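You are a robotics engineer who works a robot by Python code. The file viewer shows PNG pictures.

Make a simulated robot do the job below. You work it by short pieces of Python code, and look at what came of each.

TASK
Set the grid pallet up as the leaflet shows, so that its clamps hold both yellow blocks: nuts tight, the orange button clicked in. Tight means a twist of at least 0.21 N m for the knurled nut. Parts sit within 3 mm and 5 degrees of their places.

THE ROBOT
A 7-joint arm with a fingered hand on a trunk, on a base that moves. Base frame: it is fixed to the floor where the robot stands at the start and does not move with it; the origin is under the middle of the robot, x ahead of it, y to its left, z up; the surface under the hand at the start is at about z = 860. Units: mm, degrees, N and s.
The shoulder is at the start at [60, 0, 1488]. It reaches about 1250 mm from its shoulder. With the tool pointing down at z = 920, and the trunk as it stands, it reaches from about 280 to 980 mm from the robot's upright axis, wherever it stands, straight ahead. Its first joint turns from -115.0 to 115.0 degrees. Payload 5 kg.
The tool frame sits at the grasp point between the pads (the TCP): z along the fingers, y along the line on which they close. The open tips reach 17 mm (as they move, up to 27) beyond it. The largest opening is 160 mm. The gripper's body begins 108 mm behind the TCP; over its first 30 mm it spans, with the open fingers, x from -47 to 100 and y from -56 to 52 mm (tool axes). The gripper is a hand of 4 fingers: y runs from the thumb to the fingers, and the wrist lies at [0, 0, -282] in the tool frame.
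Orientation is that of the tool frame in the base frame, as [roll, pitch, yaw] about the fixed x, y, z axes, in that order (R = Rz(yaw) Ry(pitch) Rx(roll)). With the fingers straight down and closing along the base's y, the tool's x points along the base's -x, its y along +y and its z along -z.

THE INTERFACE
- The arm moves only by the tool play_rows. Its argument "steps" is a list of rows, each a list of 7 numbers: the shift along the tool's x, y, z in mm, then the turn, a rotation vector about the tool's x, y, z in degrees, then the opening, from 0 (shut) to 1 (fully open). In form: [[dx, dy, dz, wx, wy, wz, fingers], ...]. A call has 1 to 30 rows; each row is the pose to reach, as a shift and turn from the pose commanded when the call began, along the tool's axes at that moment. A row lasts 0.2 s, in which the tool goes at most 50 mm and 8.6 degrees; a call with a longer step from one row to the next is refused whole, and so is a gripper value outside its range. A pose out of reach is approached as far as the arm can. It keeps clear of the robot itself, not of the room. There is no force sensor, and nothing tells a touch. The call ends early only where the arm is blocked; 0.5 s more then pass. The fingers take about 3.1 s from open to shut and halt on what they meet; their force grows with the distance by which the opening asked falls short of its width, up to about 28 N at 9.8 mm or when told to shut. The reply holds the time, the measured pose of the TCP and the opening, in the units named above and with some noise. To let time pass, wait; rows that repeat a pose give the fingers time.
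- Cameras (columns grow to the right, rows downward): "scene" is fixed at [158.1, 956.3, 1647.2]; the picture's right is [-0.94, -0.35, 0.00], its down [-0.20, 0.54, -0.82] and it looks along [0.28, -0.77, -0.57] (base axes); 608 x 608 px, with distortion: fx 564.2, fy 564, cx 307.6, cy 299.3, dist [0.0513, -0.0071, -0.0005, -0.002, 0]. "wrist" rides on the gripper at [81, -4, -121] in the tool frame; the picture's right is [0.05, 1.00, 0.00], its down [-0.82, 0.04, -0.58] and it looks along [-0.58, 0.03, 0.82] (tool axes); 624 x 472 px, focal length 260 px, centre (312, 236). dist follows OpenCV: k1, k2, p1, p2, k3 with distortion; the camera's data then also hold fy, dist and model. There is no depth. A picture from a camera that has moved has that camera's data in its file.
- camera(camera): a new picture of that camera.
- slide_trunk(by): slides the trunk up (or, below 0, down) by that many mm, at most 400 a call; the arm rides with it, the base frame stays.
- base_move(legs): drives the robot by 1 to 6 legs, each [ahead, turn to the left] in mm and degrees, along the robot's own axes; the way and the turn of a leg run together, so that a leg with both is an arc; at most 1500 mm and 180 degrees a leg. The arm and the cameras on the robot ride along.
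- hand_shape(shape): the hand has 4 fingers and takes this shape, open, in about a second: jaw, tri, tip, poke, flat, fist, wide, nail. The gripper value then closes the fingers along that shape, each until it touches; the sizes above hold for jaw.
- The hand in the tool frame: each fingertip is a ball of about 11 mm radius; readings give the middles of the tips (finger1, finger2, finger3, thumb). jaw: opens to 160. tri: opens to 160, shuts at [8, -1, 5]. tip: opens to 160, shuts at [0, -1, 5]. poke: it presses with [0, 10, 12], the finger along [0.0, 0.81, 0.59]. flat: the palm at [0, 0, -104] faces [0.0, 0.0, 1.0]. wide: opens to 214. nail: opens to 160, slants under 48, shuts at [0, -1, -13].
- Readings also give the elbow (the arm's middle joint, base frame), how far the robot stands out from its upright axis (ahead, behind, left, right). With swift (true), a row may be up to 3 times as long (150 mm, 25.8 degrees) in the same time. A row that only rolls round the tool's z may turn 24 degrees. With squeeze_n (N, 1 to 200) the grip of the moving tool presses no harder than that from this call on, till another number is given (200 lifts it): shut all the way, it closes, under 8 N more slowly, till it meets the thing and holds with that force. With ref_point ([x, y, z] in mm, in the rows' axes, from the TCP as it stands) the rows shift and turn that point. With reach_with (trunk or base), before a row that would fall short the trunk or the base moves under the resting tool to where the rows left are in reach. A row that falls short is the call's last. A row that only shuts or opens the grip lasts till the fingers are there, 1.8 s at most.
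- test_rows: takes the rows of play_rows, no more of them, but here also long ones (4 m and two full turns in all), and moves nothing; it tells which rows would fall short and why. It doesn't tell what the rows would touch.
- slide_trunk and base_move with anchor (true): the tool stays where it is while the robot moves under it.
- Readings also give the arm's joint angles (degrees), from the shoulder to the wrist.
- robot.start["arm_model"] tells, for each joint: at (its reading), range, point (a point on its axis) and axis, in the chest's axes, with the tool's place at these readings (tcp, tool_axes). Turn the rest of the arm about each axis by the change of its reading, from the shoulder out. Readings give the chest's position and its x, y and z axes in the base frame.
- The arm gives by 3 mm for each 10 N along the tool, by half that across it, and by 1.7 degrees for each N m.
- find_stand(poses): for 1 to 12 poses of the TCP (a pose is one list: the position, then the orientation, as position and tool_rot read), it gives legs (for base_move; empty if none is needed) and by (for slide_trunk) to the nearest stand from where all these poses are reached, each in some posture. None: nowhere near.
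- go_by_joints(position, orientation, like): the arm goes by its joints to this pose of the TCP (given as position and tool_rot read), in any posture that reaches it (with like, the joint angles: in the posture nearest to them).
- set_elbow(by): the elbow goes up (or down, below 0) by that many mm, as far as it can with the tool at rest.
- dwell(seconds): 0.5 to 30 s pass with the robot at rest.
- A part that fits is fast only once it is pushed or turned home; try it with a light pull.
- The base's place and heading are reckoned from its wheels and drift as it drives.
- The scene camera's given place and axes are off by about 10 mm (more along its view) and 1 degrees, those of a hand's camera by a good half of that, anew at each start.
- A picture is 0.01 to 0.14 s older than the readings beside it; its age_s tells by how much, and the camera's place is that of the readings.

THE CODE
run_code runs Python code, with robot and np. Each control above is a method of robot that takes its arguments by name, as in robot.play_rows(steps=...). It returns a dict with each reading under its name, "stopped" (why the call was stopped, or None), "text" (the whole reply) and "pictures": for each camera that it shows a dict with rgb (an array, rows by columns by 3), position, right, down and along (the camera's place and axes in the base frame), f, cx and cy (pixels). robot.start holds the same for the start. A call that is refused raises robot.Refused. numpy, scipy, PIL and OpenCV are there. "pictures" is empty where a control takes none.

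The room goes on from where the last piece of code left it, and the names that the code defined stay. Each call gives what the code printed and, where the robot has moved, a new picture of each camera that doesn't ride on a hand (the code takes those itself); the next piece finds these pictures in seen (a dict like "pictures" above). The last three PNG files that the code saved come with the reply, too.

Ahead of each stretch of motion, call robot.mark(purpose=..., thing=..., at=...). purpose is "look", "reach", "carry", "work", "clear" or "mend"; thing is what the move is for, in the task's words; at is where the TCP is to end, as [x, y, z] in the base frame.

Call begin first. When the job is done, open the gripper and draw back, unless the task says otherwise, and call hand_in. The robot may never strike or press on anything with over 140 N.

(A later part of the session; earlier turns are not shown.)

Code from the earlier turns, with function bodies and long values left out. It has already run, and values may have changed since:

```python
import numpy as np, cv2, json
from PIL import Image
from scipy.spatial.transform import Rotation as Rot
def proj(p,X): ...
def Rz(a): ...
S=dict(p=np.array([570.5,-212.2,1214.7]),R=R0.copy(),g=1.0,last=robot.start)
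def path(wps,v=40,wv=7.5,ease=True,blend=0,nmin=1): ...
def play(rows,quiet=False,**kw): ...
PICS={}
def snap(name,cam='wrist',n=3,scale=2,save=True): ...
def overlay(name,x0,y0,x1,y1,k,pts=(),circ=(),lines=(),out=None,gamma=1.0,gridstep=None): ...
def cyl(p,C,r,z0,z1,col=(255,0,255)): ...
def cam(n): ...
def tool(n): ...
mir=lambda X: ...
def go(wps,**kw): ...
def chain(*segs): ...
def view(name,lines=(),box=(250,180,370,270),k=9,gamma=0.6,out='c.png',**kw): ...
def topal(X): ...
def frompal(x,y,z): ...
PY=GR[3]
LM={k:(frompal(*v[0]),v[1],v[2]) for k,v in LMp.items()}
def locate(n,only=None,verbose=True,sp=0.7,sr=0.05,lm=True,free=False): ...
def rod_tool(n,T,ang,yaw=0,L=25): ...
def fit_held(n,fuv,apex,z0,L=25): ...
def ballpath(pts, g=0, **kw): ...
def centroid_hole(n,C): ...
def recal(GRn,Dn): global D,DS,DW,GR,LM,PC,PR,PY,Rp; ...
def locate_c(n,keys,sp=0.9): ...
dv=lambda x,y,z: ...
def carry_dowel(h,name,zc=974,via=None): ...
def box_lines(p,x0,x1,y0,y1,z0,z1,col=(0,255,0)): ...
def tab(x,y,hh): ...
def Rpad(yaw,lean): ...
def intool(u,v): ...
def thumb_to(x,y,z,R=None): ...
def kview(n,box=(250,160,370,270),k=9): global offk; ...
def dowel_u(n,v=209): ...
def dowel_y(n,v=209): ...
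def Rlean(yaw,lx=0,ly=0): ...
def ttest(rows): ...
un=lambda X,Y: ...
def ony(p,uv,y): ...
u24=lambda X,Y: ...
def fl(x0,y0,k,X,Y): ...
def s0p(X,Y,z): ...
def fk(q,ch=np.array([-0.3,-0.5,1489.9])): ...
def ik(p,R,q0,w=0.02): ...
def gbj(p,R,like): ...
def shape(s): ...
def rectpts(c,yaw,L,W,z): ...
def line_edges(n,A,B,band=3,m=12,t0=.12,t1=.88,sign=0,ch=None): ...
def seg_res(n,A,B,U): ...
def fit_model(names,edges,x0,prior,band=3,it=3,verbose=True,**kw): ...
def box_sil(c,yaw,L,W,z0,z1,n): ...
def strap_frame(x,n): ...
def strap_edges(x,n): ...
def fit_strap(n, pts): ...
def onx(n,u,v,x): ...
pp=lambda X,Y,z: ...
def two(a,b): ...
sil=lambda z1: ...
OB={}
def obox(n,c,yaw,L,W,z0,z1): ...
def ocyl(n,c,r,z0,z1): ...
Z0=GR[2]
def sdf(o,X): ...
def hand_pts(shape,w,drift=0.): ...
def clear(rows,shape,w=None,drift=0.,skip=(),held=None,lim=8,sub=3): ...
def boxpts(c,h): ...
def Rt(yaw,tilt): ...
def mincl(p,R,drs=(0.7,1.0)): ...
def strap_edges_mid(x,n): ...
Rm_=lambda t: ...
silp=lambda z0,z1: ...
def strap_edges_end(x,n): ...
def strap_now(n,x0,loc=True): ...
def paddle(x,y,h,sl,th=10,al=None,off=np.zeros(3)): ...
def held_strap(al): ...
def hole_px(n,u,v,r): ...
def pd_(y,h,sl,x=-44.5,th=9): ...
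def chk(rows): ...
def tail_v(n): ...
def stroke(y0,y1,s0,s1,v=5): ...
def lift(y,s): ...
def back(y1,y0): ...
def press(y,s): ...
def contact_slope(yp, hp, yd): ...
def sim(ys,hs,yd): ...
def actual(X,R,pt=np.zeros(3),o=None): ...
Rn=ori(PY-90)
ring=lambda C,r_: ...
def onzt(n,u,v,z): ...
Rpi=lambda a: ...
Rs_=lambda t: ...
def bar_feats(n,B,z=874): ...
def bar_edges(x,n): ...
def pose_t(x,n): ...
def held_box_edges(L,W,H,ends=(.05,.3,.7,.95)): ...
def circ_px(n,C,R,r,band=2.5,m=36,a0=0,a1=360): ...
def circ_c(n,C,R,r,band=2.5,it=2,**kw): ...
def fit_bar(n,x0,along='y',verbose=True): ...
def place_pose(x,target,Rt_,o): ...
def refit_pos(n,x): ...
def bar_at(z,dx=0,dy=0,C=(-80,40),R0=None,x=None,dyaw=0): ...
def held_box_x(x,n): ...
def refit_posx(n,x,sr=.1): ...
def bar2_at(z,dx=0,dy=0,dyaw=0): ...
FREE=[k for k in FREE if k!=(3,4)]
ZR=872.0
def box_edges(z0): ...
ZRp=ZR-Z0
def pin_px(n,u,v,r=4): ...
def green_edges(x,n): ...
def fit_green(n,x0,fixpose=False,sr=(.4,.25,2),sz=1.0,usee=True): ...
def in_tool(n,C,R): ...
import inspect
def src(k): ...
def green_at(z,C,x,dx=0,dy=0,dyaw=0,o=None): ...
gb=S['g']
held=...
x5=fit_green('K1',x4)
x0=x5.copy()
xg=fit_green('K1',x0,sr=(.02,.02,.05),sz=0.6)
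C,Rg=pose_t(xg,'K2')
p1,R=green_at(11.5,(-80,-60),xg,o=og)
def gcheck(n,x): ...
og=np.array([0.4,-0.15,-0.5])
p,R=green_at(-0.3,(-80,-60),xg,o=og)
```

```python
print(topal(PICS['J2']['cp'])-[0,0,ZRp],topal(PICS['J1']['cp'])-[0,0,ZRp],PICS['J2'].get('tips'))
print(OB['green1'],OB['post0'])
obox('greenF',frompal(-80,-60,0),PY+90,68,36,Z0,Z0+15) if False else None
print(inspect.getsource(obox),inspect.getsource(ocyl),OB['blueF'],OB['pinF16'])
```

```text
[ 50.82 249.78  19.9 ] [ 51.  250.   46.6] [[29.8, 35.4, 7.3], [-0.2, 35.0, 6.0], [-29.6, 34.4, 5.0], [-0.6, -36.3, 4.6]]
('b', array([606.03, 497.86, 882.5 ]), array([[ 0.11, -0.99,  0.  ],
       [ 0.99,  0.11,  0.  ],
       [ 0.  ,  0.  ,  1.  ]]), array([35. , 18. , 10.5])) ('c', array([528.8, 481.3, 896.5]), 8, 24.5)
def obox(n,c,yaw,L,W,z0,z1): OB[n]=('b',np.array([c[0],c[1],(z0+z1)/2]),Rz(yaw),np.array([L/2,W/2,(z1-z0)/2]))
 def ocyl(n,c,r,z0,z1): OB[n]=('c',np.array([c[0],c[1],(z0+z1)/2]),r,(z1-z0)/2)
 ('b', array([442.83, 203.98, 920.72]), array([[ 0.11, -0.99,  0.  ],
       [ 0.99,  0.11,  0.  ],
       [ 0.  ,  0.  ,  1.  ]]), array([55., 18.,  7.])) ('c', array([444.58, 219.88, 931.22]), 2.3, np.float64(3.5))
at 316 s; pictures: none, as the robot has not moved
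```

```python
def add_green(n,C):
    obox(n,frompal(*C,0),PY+90,68,36,Z0,Z0+15)
    for s in(-16,16): ocyl(n+str(s),frompal(C[0],C[1]+s,0),2.3,Z0+15,Z0+22)
add_green('greenF',(-80,-60))
for k in((3,0),(4,0)): FREE.remove(k)
p0,R0=S['p'].copy(),S['R'].copy()
w=48/160
rowsA=[(p0+[0,0,-1.3],R0,gb),(p0+[0,0,-1.3],R0,gb)]
rowsB=[(p0+[0,0,-.3],R0,w)]
S_=dict(S);S['g']=w
pg1=frompal(50.8,349.8,ZRp+46)
rowsC=path([(p0+[0,0,45],R0,w),(frompal(-60,-20,92),Rn,w),(frompal(10,130,92),Rn,w),(frompal(48,320,50),Rn,w),(pg1,Rn,w)],v=42,blend=0.8)
S.update(S_)
clear(rowsB+rowsC+[(frompal(50.8,349.8,ZRp+19.9),Rn,w)],'jaw',lim=8);print(len(rowsC),ttest(rowsA+rowsB+rowsC))
```

```text
clear: plate-f3nail 0.5@0, plate-f2nail 0.7@0, tray-f1nail 0.8@15, tray-f2nail 0.8@15, tray-thnail 0.8@15, tray-f3nail 0.8@15, plate-f1nail 1.0@0, greenF-f30 5.6@0, greenF-f20 6.1@0, green1-th0 6.3@15, green1-f10 6.5@15, green1-f20 6.5@15, green1-f30 6.5@15, plate-th0 6.7@0, greenF-f10 6.7@0, greenF-th0 6.7@0
14 every row is in reach
at 316 s; pictures: scene
```

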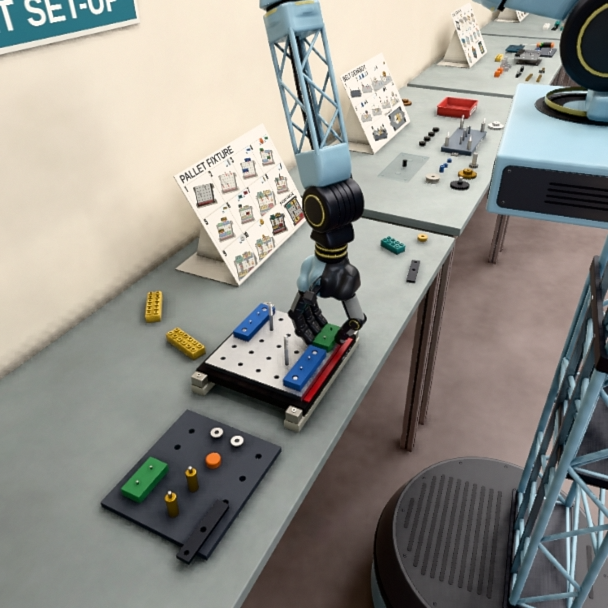

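```python
play([(p0+[0,0,-1.2],R0,gb),(p0+[0,0,-1.2],R0,gb)],quiet=True)
robot.mark(purpose='clear',thing='green rest (front right)',at=[float(v) for v in p0+[0,0,45]])
play([(p0+[0,0,-1.2],R0,w)])
x_=gcheck('K5',xg)
```

```text
t 318.1 pos [433.1, 103.6, 933.9] rot [179.2, -0.5, 82.8] open 49.2 q [1.9, 66.0, 16.0, 132.1, 39.1, -22.9, -24.9]  
   cmd [432.19 104.38 932.2 ] err [ 0.91 -0.78  1.7 ] rot err [-0.01 -0.    0.08]
K5 holes 4 [] tool [432.73 104.41 932.3 ] off [0.54 0.03 0.1 ] rot off [ 0.04  0.13 -0.1 ]
K5 [ 0.85 -0.83  3.24  1.17 -1.72 -1.16 68.25 36.04 14.95  7.03 -0.43 -0.3 ] [[307.04, 263.42], [307.86, 218.27]]
[-79.9  -59.18  15.34] [-1.13  0.64  0.07] [-80.03 -59.49   0.34]
at 318 s; pictures: scene
```

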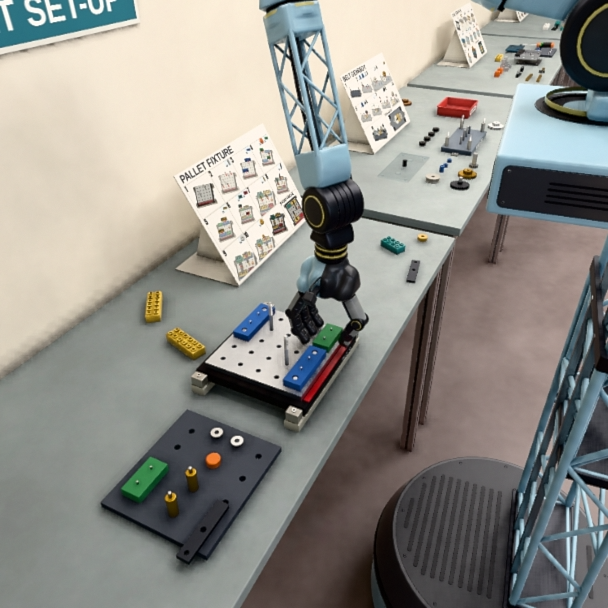

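```python
robot.mark(purpose='reach',thing='green rest (back left)',at=[float(v) for v in frompal(50.8,349.8,ZRp+19.9)])
play(rowsC)
snap('L1');o=locate('L1')
x0=np.r_[in_tool('L1',frompal(50,350,ZRp+15),Rn),xg[6:]]
x_=fit_green('L1',x0,sr=(.05,.05,2),sz=0.3);C,Rg=pose_t(x_,'L1');print(topal(C),Rot.from_matrix(Rg@Rn.T).as_rotvec(degrees=True))
```

```text
t 321.7 pos [607.7, 496.4, 918.4] rot [-179.9, 0.0, 83.5] open 49.1 q [-58.4, 76.9, -25.1, 79.4, 47.1, 34.5, 17.2]  
   cmd [606.81 497.57 918.  ] err [ 0.89 -1.17  0.4 ] rot err [ 0.01  0.1  -0.21]
L1 holes 1 ['w0', 'w1'] tool [607.59 497.17 917.64] off [ 0.78 -0.4  -0.36] rot off [-0.11  0.3  -0.18]
L1 [ 1.25 -1.51 30.56 -0.27  0.12 -0.42 68.25 36.03 14.95  7.03 -0.43 -0.3 ] [[305.85, 237.31], [307.04, 195.92]]
[ 49.97 350.67 -26.63] [-0.02  0.01  0.24]
at 322 s; pictures: scene, L1.png
```

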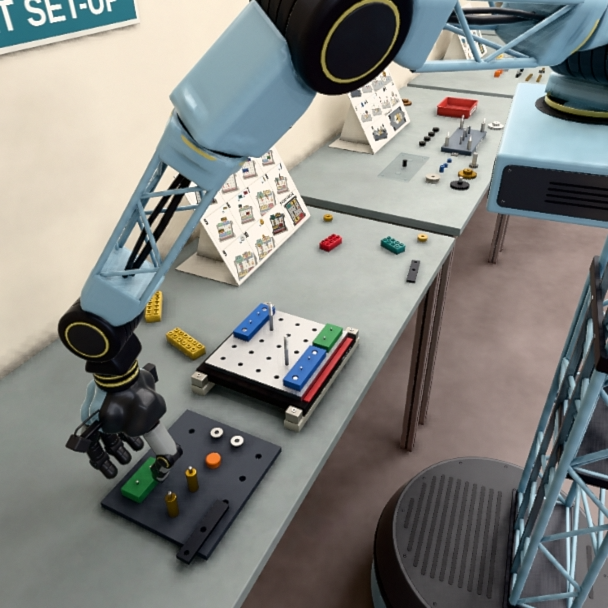

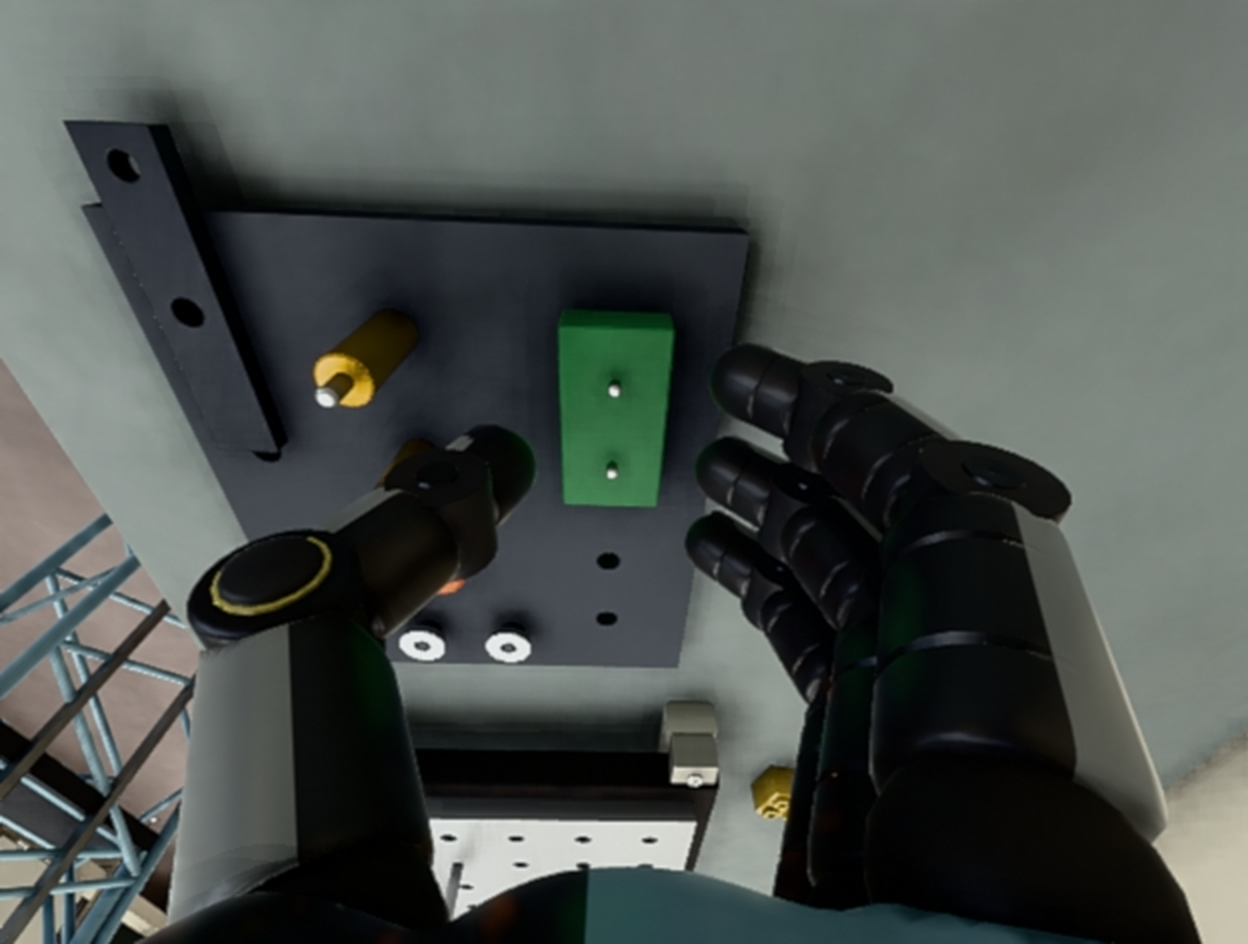

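```python
Rg1=Rz(-1.0)@Rn
pg=frompal(50.8,350.2,ZRp+20.0)
go([(pg,Rg1,w)],v=14)
snap('L2',save=False);o=locate('L2')
x0=np.r_[in_tool('L2',frompal(50,350.3,ZRp+15),Rn),xg[6:]]
xL2=fit_green('L2',x0,sr=(.05,.05,2),sz=0.3)
play([(pg,Rg1,gb)],squeeze_n=20)
OB.pop('green1')
robot.mark(purpose='carry',thing='green rest (back left)',at=[float(v) for v in green_at(0,(80,60),xg)[0]])
pH,RH=green_at(19,(80,60),xg)
rows=chain(([(pg+[0,0,16],Rg1,gb)],dict(v=8,ease=False)),([(frompal(54,335,20),RH,gb),(frompal(62,240,55),RH,gb),(frompal(78,100,60),RH,gb),(pH,RH,gb)],dict(v=36,blend=.8)))
clear(rows[2:],'jaw',w=36,held=held,lim=10);print(len(rows),ttest(rows))
```

```text
t 323.0 pos [607.1, 497.3, 891.8] rot [-179.8, 0.0, 83.0] open 49.1 q [-58.3, 79.6, -25.2, 77.3, 48.5, 34.2, 17.4]  
   cmd [606.85 497.97 892.  ] err [ 0.25 -0.67 -0.2 ] rot err [0.02 0.2  0.29]
L2 holes 0 ['w1'] tool [607.94 497.46 891.72] off [ 1.09 -0.51 -0.28] rot off [-0.05  0.3   0.17]
L2 [ 0.63 -1.66  4.76 -0.29  0.06 -1.03 68.25 36.03 14.95  7.03 -0.43 -0.3 ] [[305.31, 261.85], [306.16, 217.71]]
t 324.3 pos [607.0, 497.6, 891.6] rot [-179.8, 0.0, 83.0] open 31.8 q [-58.3, 79.6, -25.2, 77.3, 48.5, 34.2, 17.4]  
   cmd [606.85 497.97 892.  ] err [ 0.15 -0.37 -0.4 ] rot err [0.02 0.2  0.29]
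clear: plate-held 7.0@10
13 every row is in reach
at 324 s; pictures: scene
```

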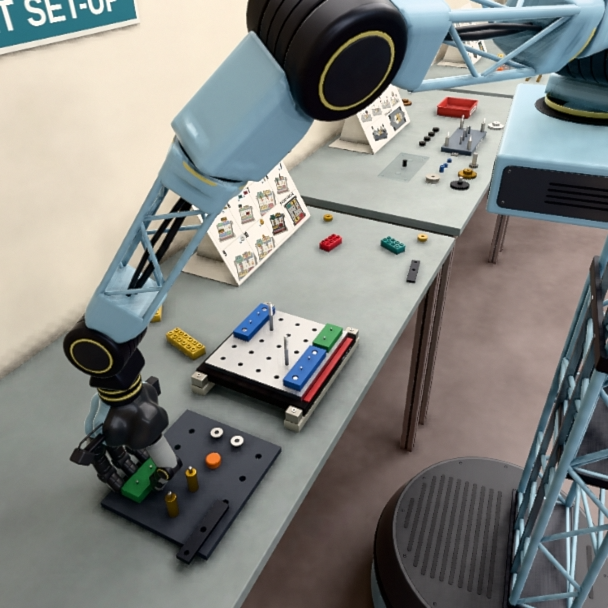

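```python
play(rows)
snap('L3');o=locate('L3')
xh=fit_green('L3',xg,sr=(.02,.02,.5),sz=0.6)
C,Rg=pose_t(xh,'L3');print(topal(C),Rot.from_matrix(Rg@Rn.T).as_rotvec(degrees=True),topal(C+Rg@[0,0,25]))
x_=fit_green('L3',xg,sr=(.3,.3,.3),sz=1.0)
```

```text
t 327.4 pos [606.1, 204.8, 953.3] rot [179.5, -0.4, 82.7] open 31.9 q [-30.1, 63.0, -11.2, 108.4, 51.1, 13.0, -18.0]  
   cmd [604.88 205.86 952.9 ] err [ 1.22 -1.06  0.4 ] rot err [-0.07  0.31 -0.02]
L3 holes 4 [] tool [606.35 205.69 952.96] off [ 1.46 -0.17  0.06] rot off [-0.04  0.27 -0.02]
L3 [ 0.45 -0.96  3.57  0.8  -0.5   0.13 68.25 36.04 14.95  7.03 -0.43 -0.3 ] [[305.84, 262.77], [307.54, 218.71]]
[81.42 60.12 35.67] [-0.03  0.27 -1.14] [81.31 60.1  10.67]
L3 [ 0.55 -0.95  3.35 -0.62 -0.7  -0.03 68.25 36.04 14.95  7.03 -0.43 -0.3 ] [[305.84, 262.77], [307.54, 218.71]]
at 327 s; pictures: scene, L3.png
```

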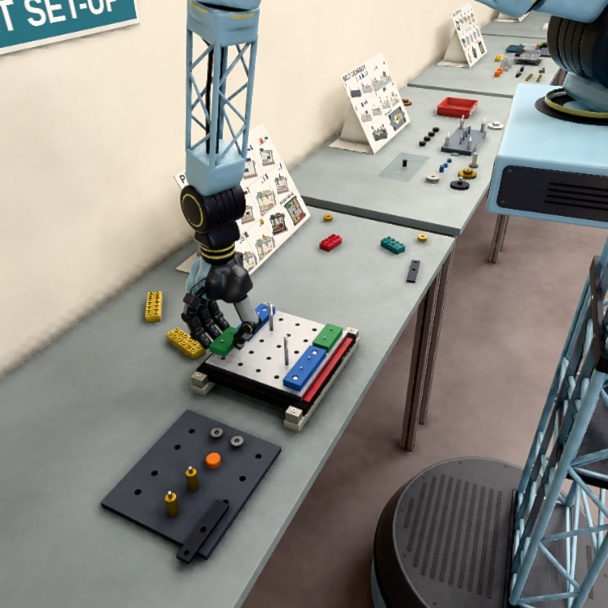

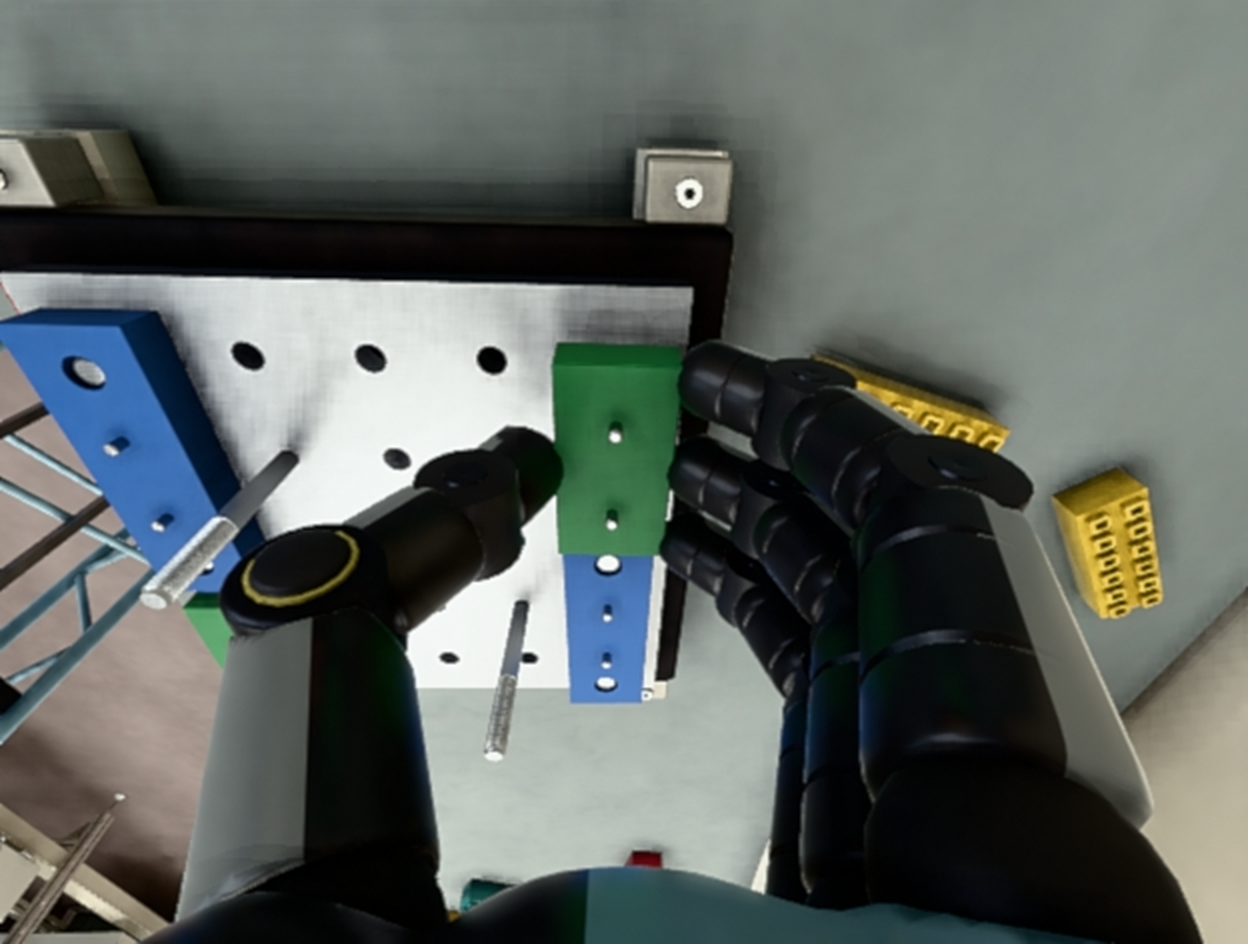

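```python
x0=xh.copy();x0[3:6]=[-0.7,0,0.1]
xh=fit_green('L3',x0,sr=(.02,.02,.1),sz=0.6)
og=np.array([0.7,0.0,-0.4])
p,R=green_at(13,(80,60),xh,o=og)
go([(p,R,gb)],v=5)
snap('L4',save=False);o=locate('L4');x_=fit_green('L4',xh,sr=(.02,.02,.1),sz=0.6)
C,Rg=pose_t(x_,'L4');print(topal(C),Rot.from_matrix(Rg@Rn.T).as_rotvec(degrees=True),topal(C+Rg@[0,0,25]))
```

```text
L3 [ 0.61 -0.93  3.23 -0.7  -0.    0.08 68.25 36.04 14.95  7.03 -0.42 -0.3 ] [[305.84, 262.77], [307.54, 218.71]]
t 328.3 pos [604.9, 205.2, 944.8] rot [-179.7, 0.1, 83.8] open 31.9 q [-30.9, 64.1, -12.2, 107.4, 50.2, 14.5, -17.5]  
   cmd [604.26 205.61 945.29] err [ 0.64 -0.41 -0.49] rot err [-0.14 -0.39  0.01]
L4 holes 4 [] tool [604.85 205.58 945.17] off [ 0.59 -0.03 -0.12] rot off [-0.14 -0.3  -0.12]
L4 [ 0.39 -1.04  3.76 -0.7  -0.   -0.01 68.25 36.04 14.95  7.02 -0.42 -0.3 ] [[305.84, 262.82], [307.54, 218.69]]
[79.8  59.74 27.7 ] [-0.14 -0.3  -0.03] [79.93 59.69  2.7 ]
at 328 s; pictures: scene
```

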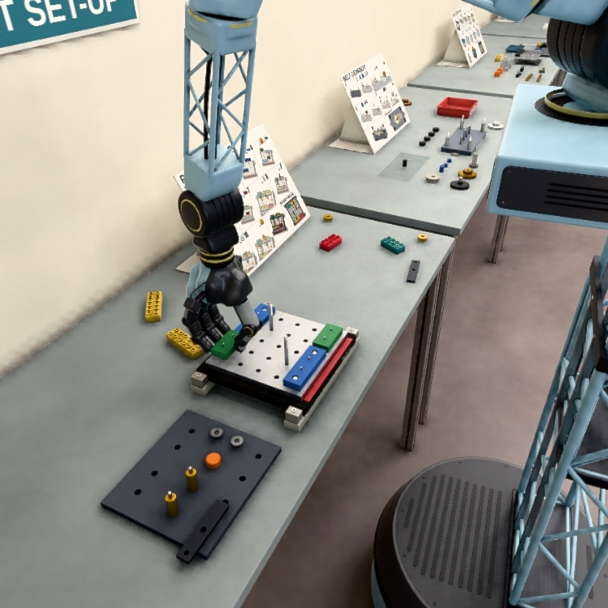

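```python
xh[:3]=(xh[:3]+x_[:3])/2
og=np.array([0.45,-0.1,-0.3])
p,R=green_at(6,(80,60),xh,o=og)
go([(p,R,gb)],v=2.5,ease=False)
x_=gcheck('L5',xh)
```

```text
t 329.2 pos [605.3, 206.8, 938.7] rot [-179.7, 0.1, 83.8] open 31.9 q [-30.6, 64.8, -11.7, 106.9, 50.3, 13.9, -17.7]  
   cmd [604.58 205.81 938.45] err [0.72 0.99 0.25] rot err [-0.14 -0.39  0.01]
L5 holes 4 [] tool [604.96 205.94 937.45] off [ 0.38  0.13 -1.  ] rot off [-0.17 -0.27 -0.15]
L5 [-0.38 -1.08  4.95  0.01 -1.84 -0.3  68.25 36.03 14.95  7.03 -0.42 -0.3 ] [[305.94, 262.86], [307.55, 218.55]]
[79.82 59.33 18.8 ] [-1.91  0.64  0.24] [79.71 58.82  3.81]
at 329 s; pictures: scene
```

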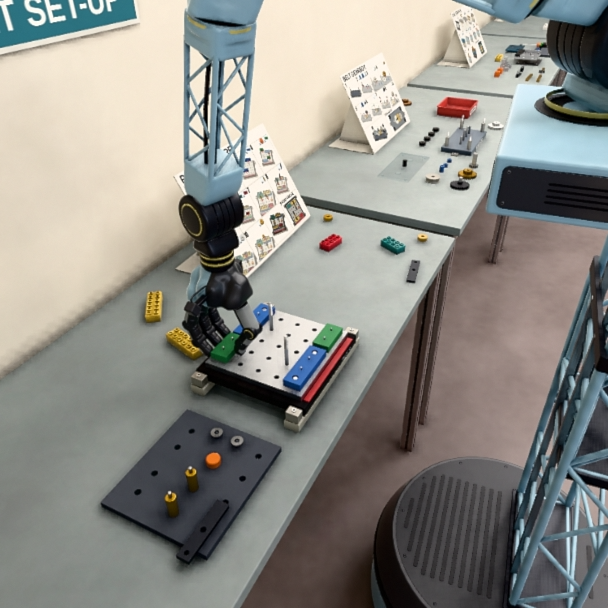

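```python
p,R=green_at(-0.4,(80,60),xh,o=og);print(topal(p))
go([(p,R,gb)],v=2.5,ease=False)
x_=gcheck('L6',xh)
robot.mark(purpose='clear',thing='green rest (back left)',at=[float(v) for v in p+[0,0,45]])
play([(p,R,w)])
x_=gcheck('L7',xh)
view('L7',box=(230,130,400,300),k=6)
```

```text
[80.57 59.55 18.33]
t 330.3 pos [605.1, 205.9, 933.2] rot [-179.4, -0.2, 83.8] open 31.9 q [-30.1, 65.3, -11.3, 106.4, 50.2, 14.0, -17.9]  
   cmd [604.58 205.81 932.05] err [0.52 0.09 1.15] rot err [ 0.19 -0.12  0.01]
L6 holes 4 [] tool [604.81 205.92 932.83] off [0.23 0.1  0.78] rot off [ 0.12  0.04 -0.05]
L6 [-0.01 -1.09  4.31 -0.36 -1.79 -0.25 68.25 36.03 14.95  7.03 -0.42 -0.3 ] [[305.84, 263.12], [307.51, 218.62]]
[79.64 59.68 14.82] [-1.62  0.57  0.29] [79.54 59.24 -0.17]
t 331.6 pos [603.5, 205.8, 932.5] rot [-179.1, -0.2, 83.8] open 47.8 q [-30.1, 65.5, -11.3, 106.3, 50.1, 14.3, -17.8]  
   cmd [604.58 205.81 932.05] err [-1.08 -0.01  0.45] rot err [0.22 0.18 0.01]
L7 holes 5 [] tool [603.82 205.84 931.86] off [-0.76  0.03 -0.19] rot off [ 0.13  0.25 -0.05]
L7 [ 0.49 -0.17  2.76 -0.73 -1.64 -0.22 68.25 36.04 14.95  7.03 -0.42 -0.3 ] [[307.2, 264.2], [309.0, 219.38]]
[79.6  59.99 15.39] [-1.5   0.4   0.26] [79.54 59.59  0.39]
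at 332 s; pictures: scene, c.png
```

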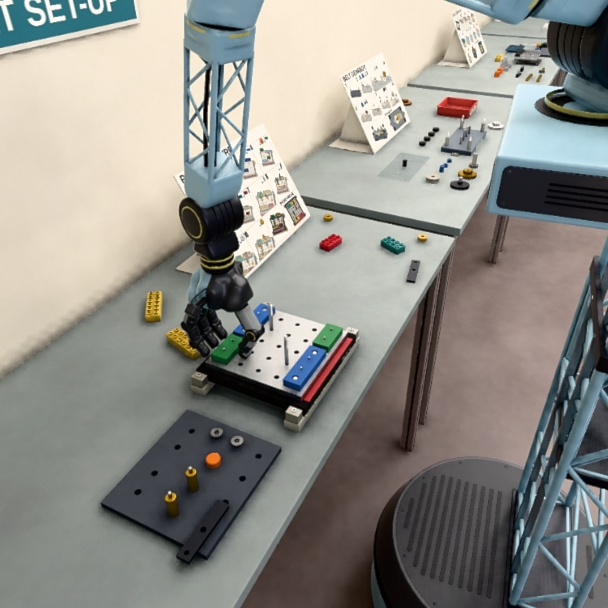

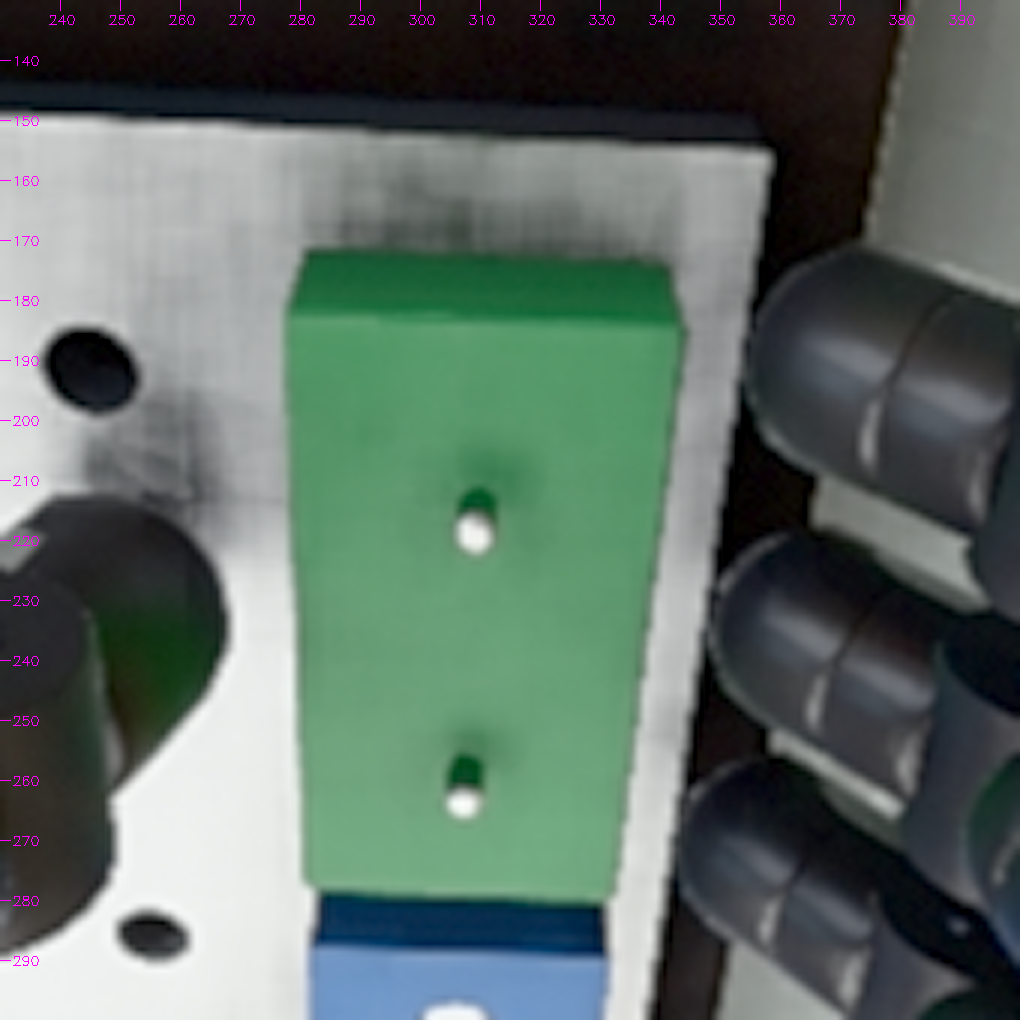

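```python
add_green('greenB',(80,60))
for k in((0,4),(1,4)): FREE.remove(k)
import os,glob
print(list(PICS.keys())[:40]);print(os.getcwd());fs=sorted(glob.glob('*.png'),key=os.path.getmtime);print(fs[:60])
```

```text
['L1', 'L2', 'P1', 'P2', 'w0', 's0', 'T1', 'T2', 'T3', 'T4', 'H1', 'H2', 'H3', 'H4', 'H5', 'H6', 'D2a', 'D2b', 'D2c', 'D2d', 'D2e', 'D2ep', 'D2eq', 'D3a', 'D3b', 'D3c', 'D3d', 'D3e', 'D3eq', 'sD3', 'N1', 'N2', 'N3', 'N4', 'N5', 'sN5', 'N6', 'sN6', 'N7', 'sN7']
/workdir/runs/start0
['s0.png', 'L2.png', 'L1a.png', 'L1b.png', 'r.png', 'P1o.png', 'T1.png', 'T1o.png', 'P2o.png', 'T2o.png', 'T3o.png', 'T4o.png', 'H1o.png', 'H2o.png', 'c2.png', 'N1.png', 'N2.png', 'N6.png', 'N7.png', 'K2.png', 'c1.png', 'c0.png', 'sA.png', 'u3.png', 'u2.png', 'U2f.png', 'U3f.png', 's0c.png', 'R1.png', 'R2.png', 'R5.png', 'w0.png', 'P1.png', 'P2.png', 'R8.png', 'R9.png', 'Q1.png', 'Q3.png', 'Q5.png', 'Q7.png', 'E1.png', 'F1.png', 'G1.png', 'G4.png', 'B1.png', 'B5.png', 'C1.png', 'C4.png', 'J1.png', 'K0.png', 'K0s.png', 'K1.png', 'K1sc.png', 't.png', 'L1.png', 'L3.png', 'c.png']
at 332 s; pictures: none, as the robot has not moved
```

View /workdir/runs/start0/L2.png

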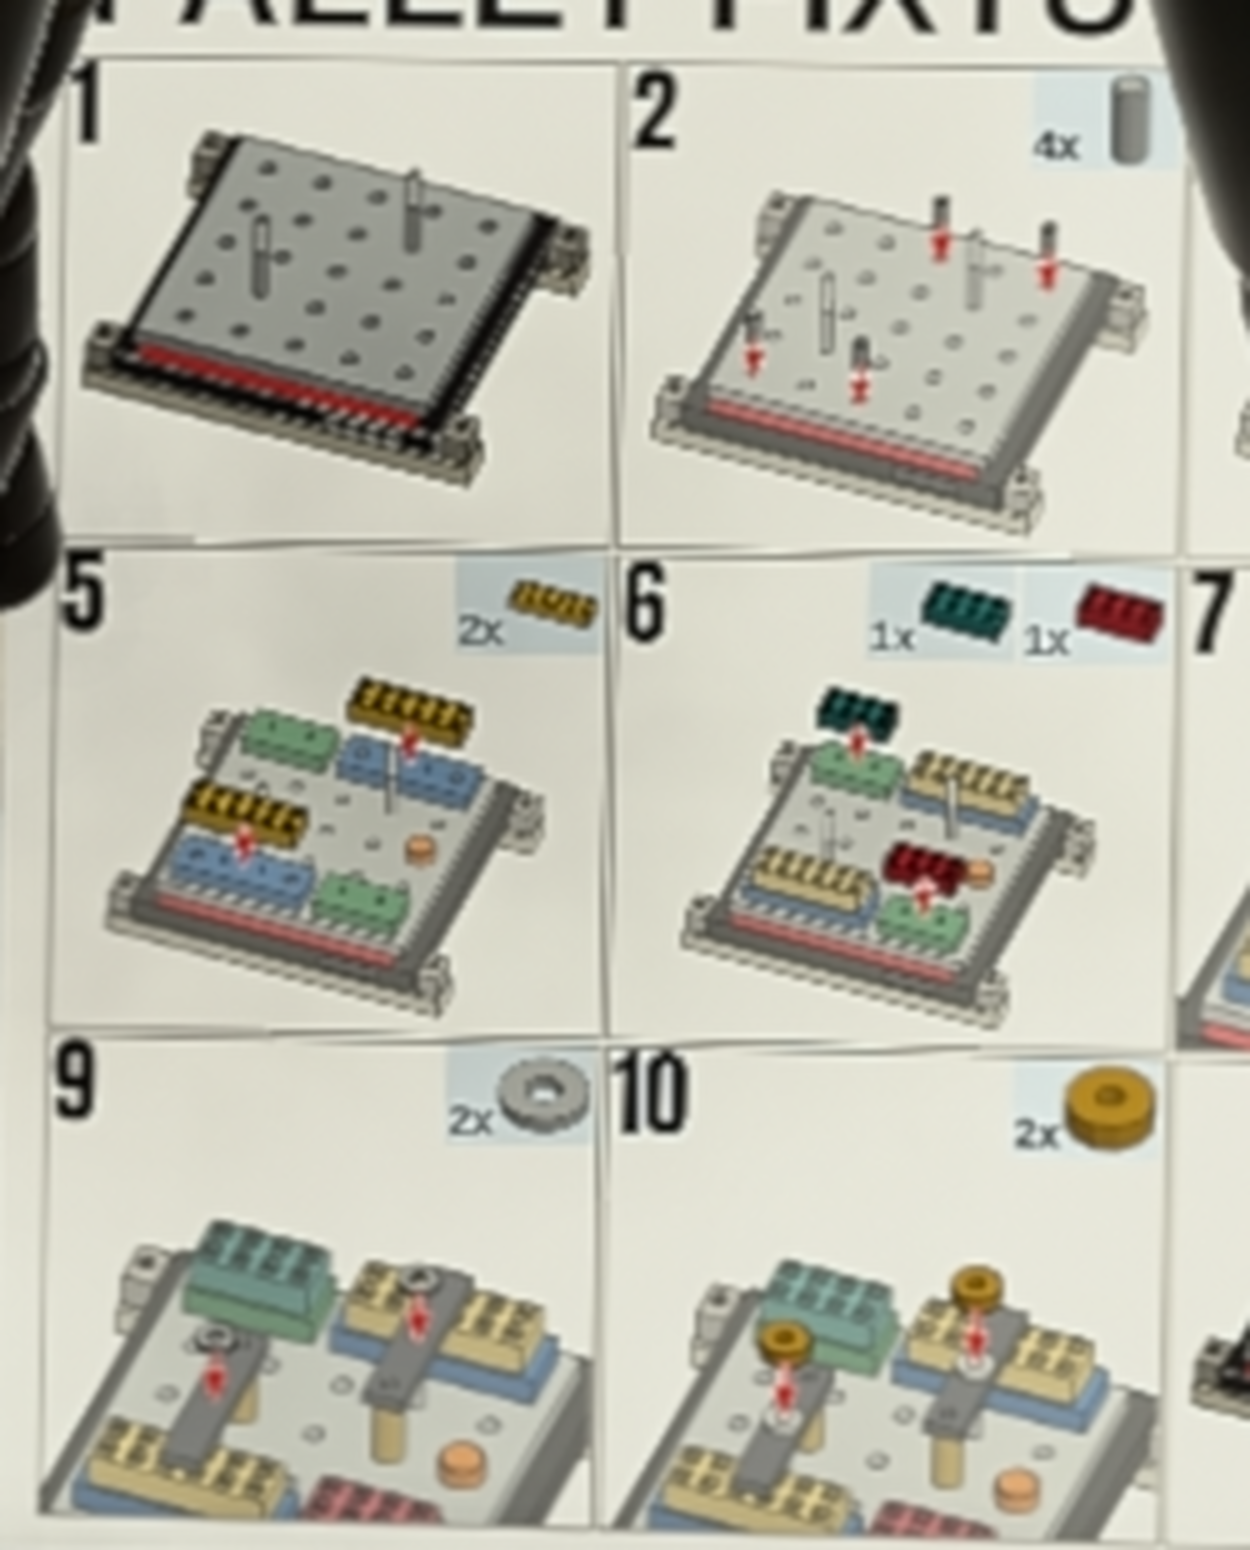

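View /workdir/runs/start0/L1a.png

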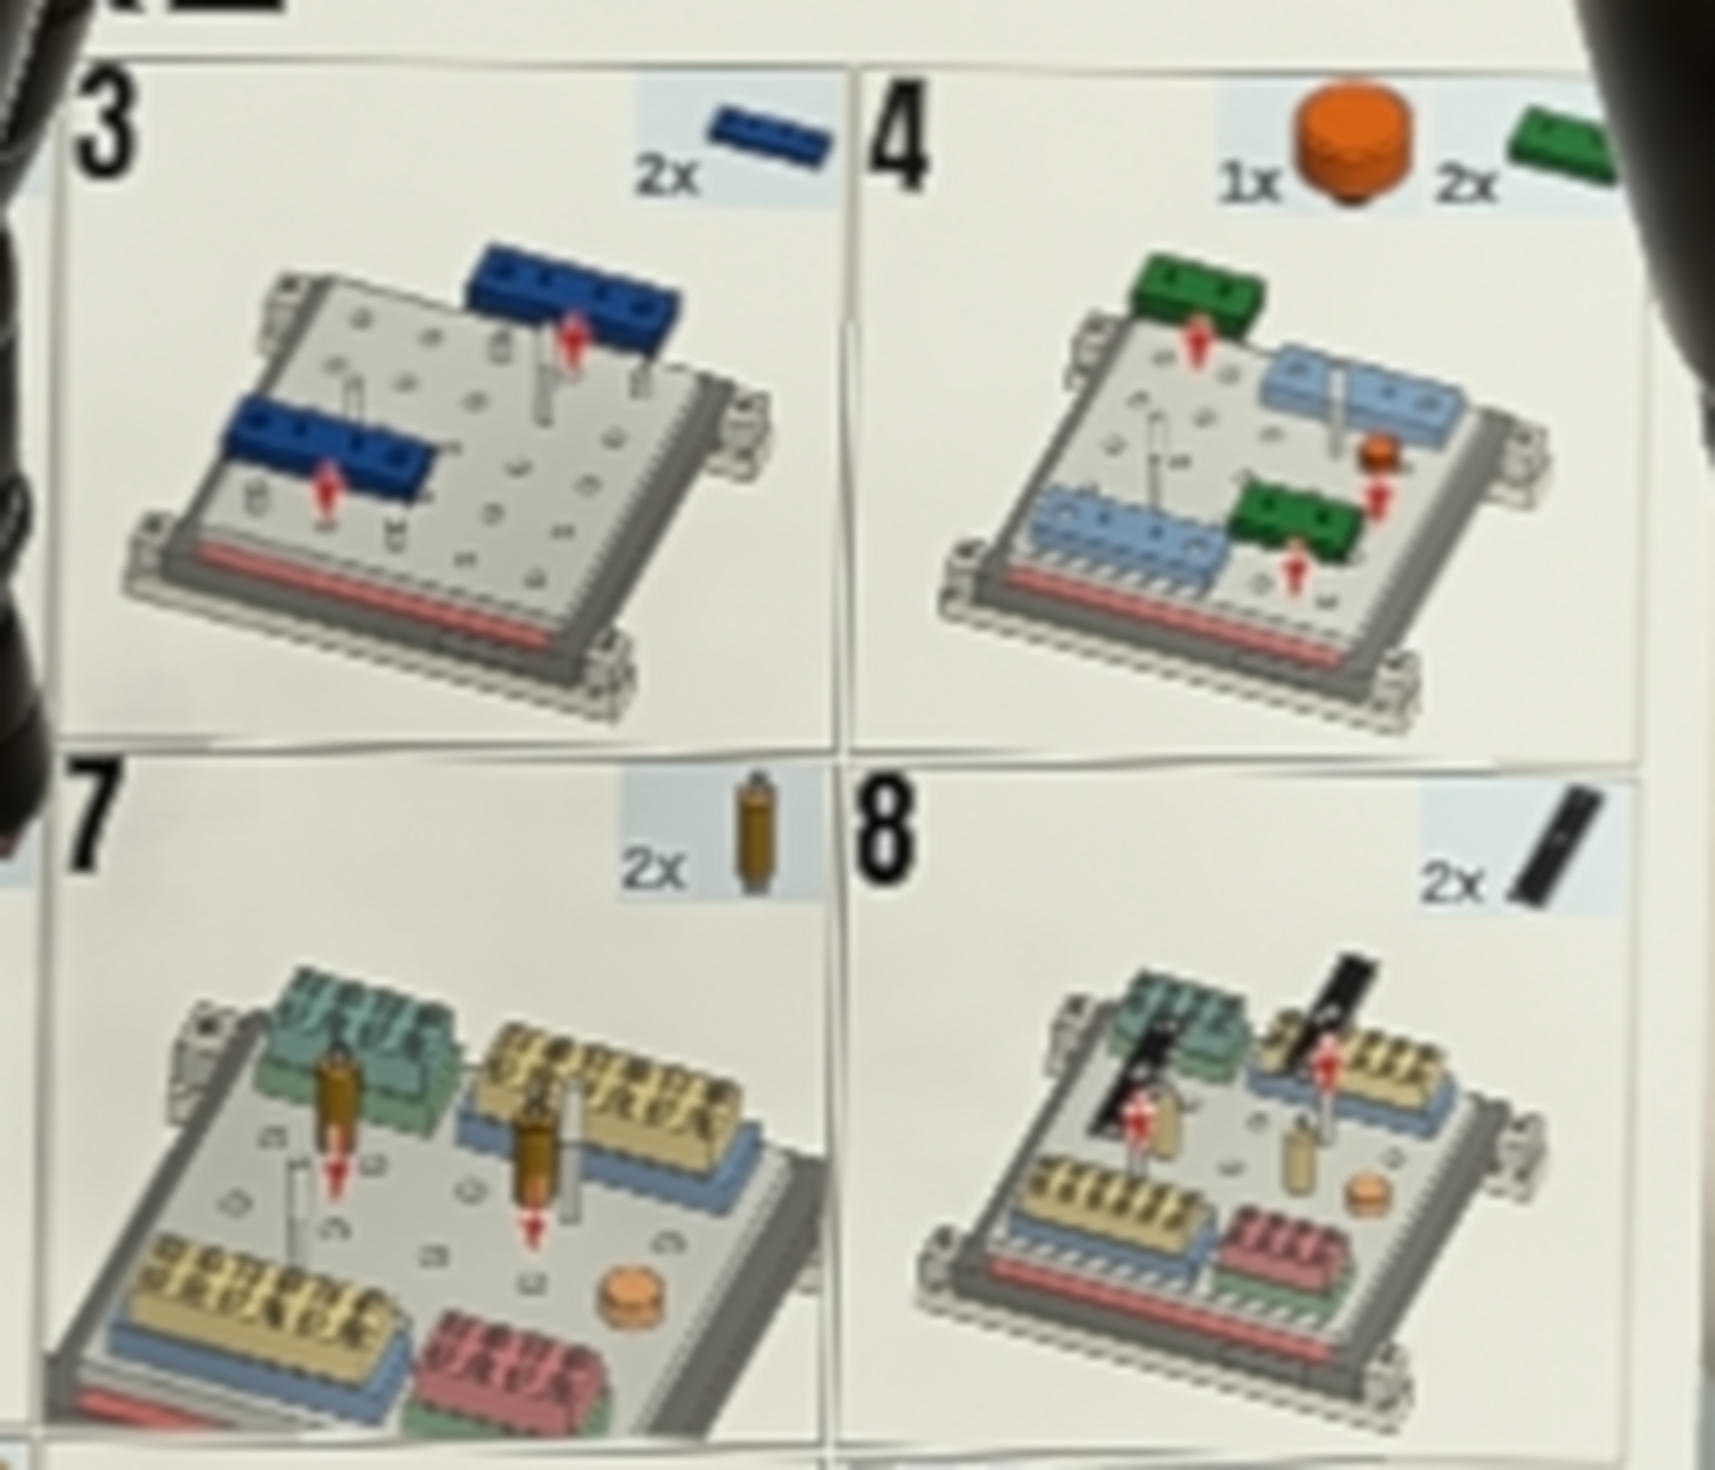

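View /workdir/runs/start0/L1b.png

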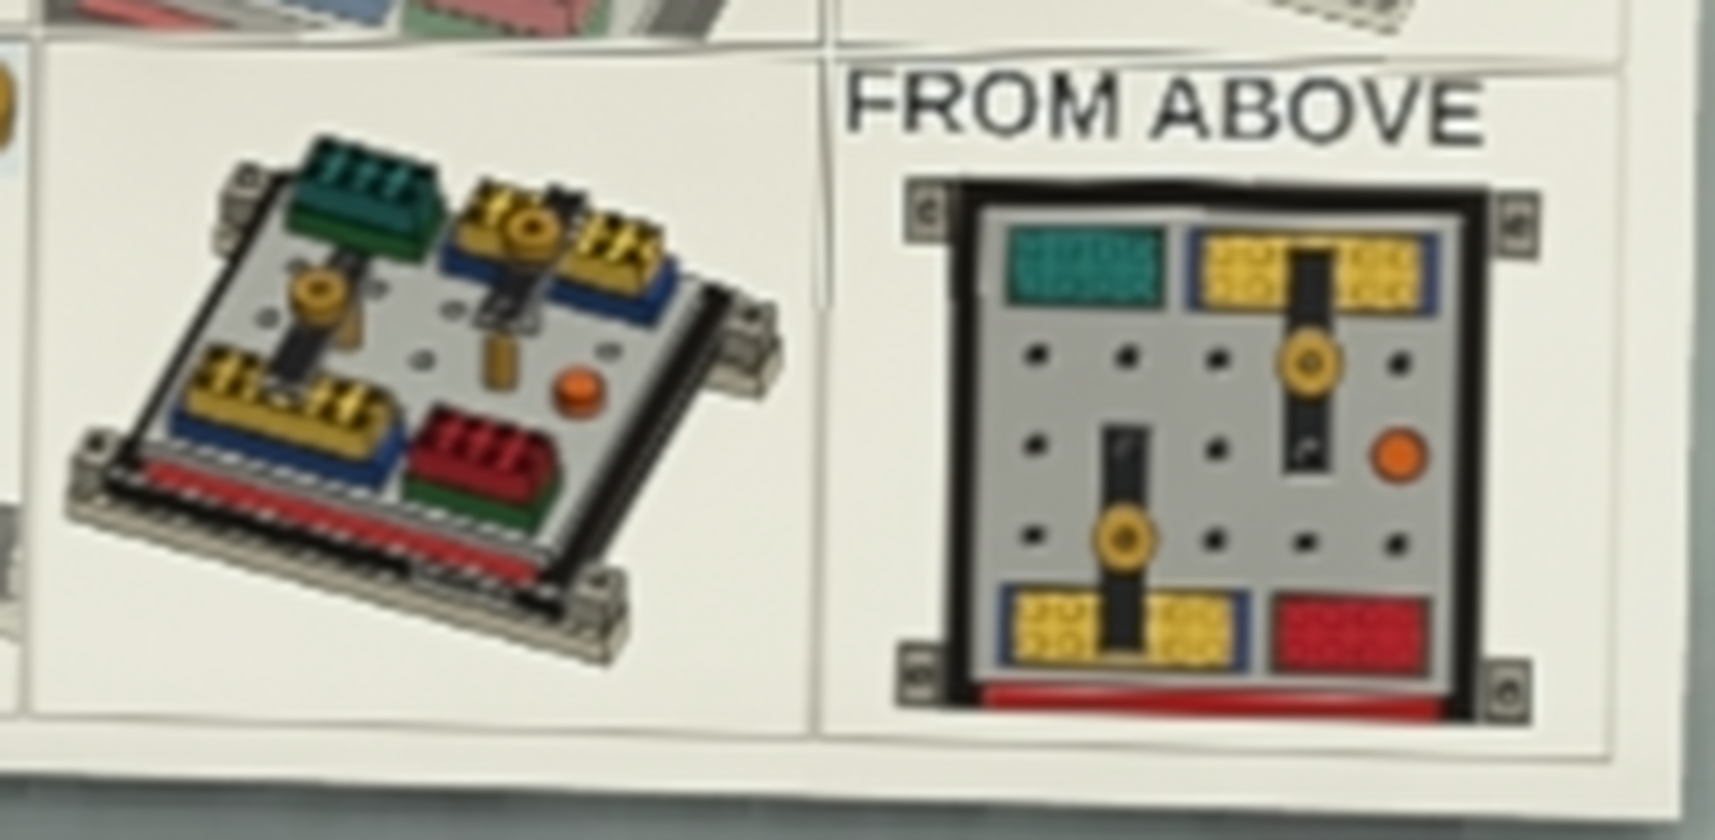

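```python
print(LM)
for n in('J1','J2','J4'):
    print(n,PICS[n].get('e'),topal(tool(n)[0]))
o=locate('K0')
ims=[]
for n in('J1','J2','K0'):
    C=frompal(-22,271,ZRp);u,v=proj(cam(n),C+[0,0,8])[0]
    L=cyl(cam(n),C,12,ZR,ZR+10)
    ims.append(overlay(n,int(u)-30,int(v)-30,int(u)+30,int(v)+30,10,lines=L,gamma=.7,out='t.png'))
Image.fromarray(np.hstack(ims)).save('c.png')
```

```text
{'w0': (array([502.29, 378.37, 882.5 ]), 10.85, -1), 'w1': (array([544.09, 373.81, 882.5 ]), 10.85, -1)}
J1 [-0.65  0.01 -0.67 -0.   -0.05 -0.01] [ 51.46 250.76   4.92]
J2 [-0.25  0.7  -0.04 -0.01 -0.02 -0.  ] [ 51.65 249.3  -22.31]
J4 [ 0.54  0.67  0.06 -0.01 -0.02  0.05] [ 51.71 249.65  20.44]
K0 holes 5 ['w0'] tool [596.69 397.77 934.06] off [ 0.82 -0.39  0.16] rot off [ 0.06  0.18 -0.01]
at 332 s; pictures: t.png, c.png
```

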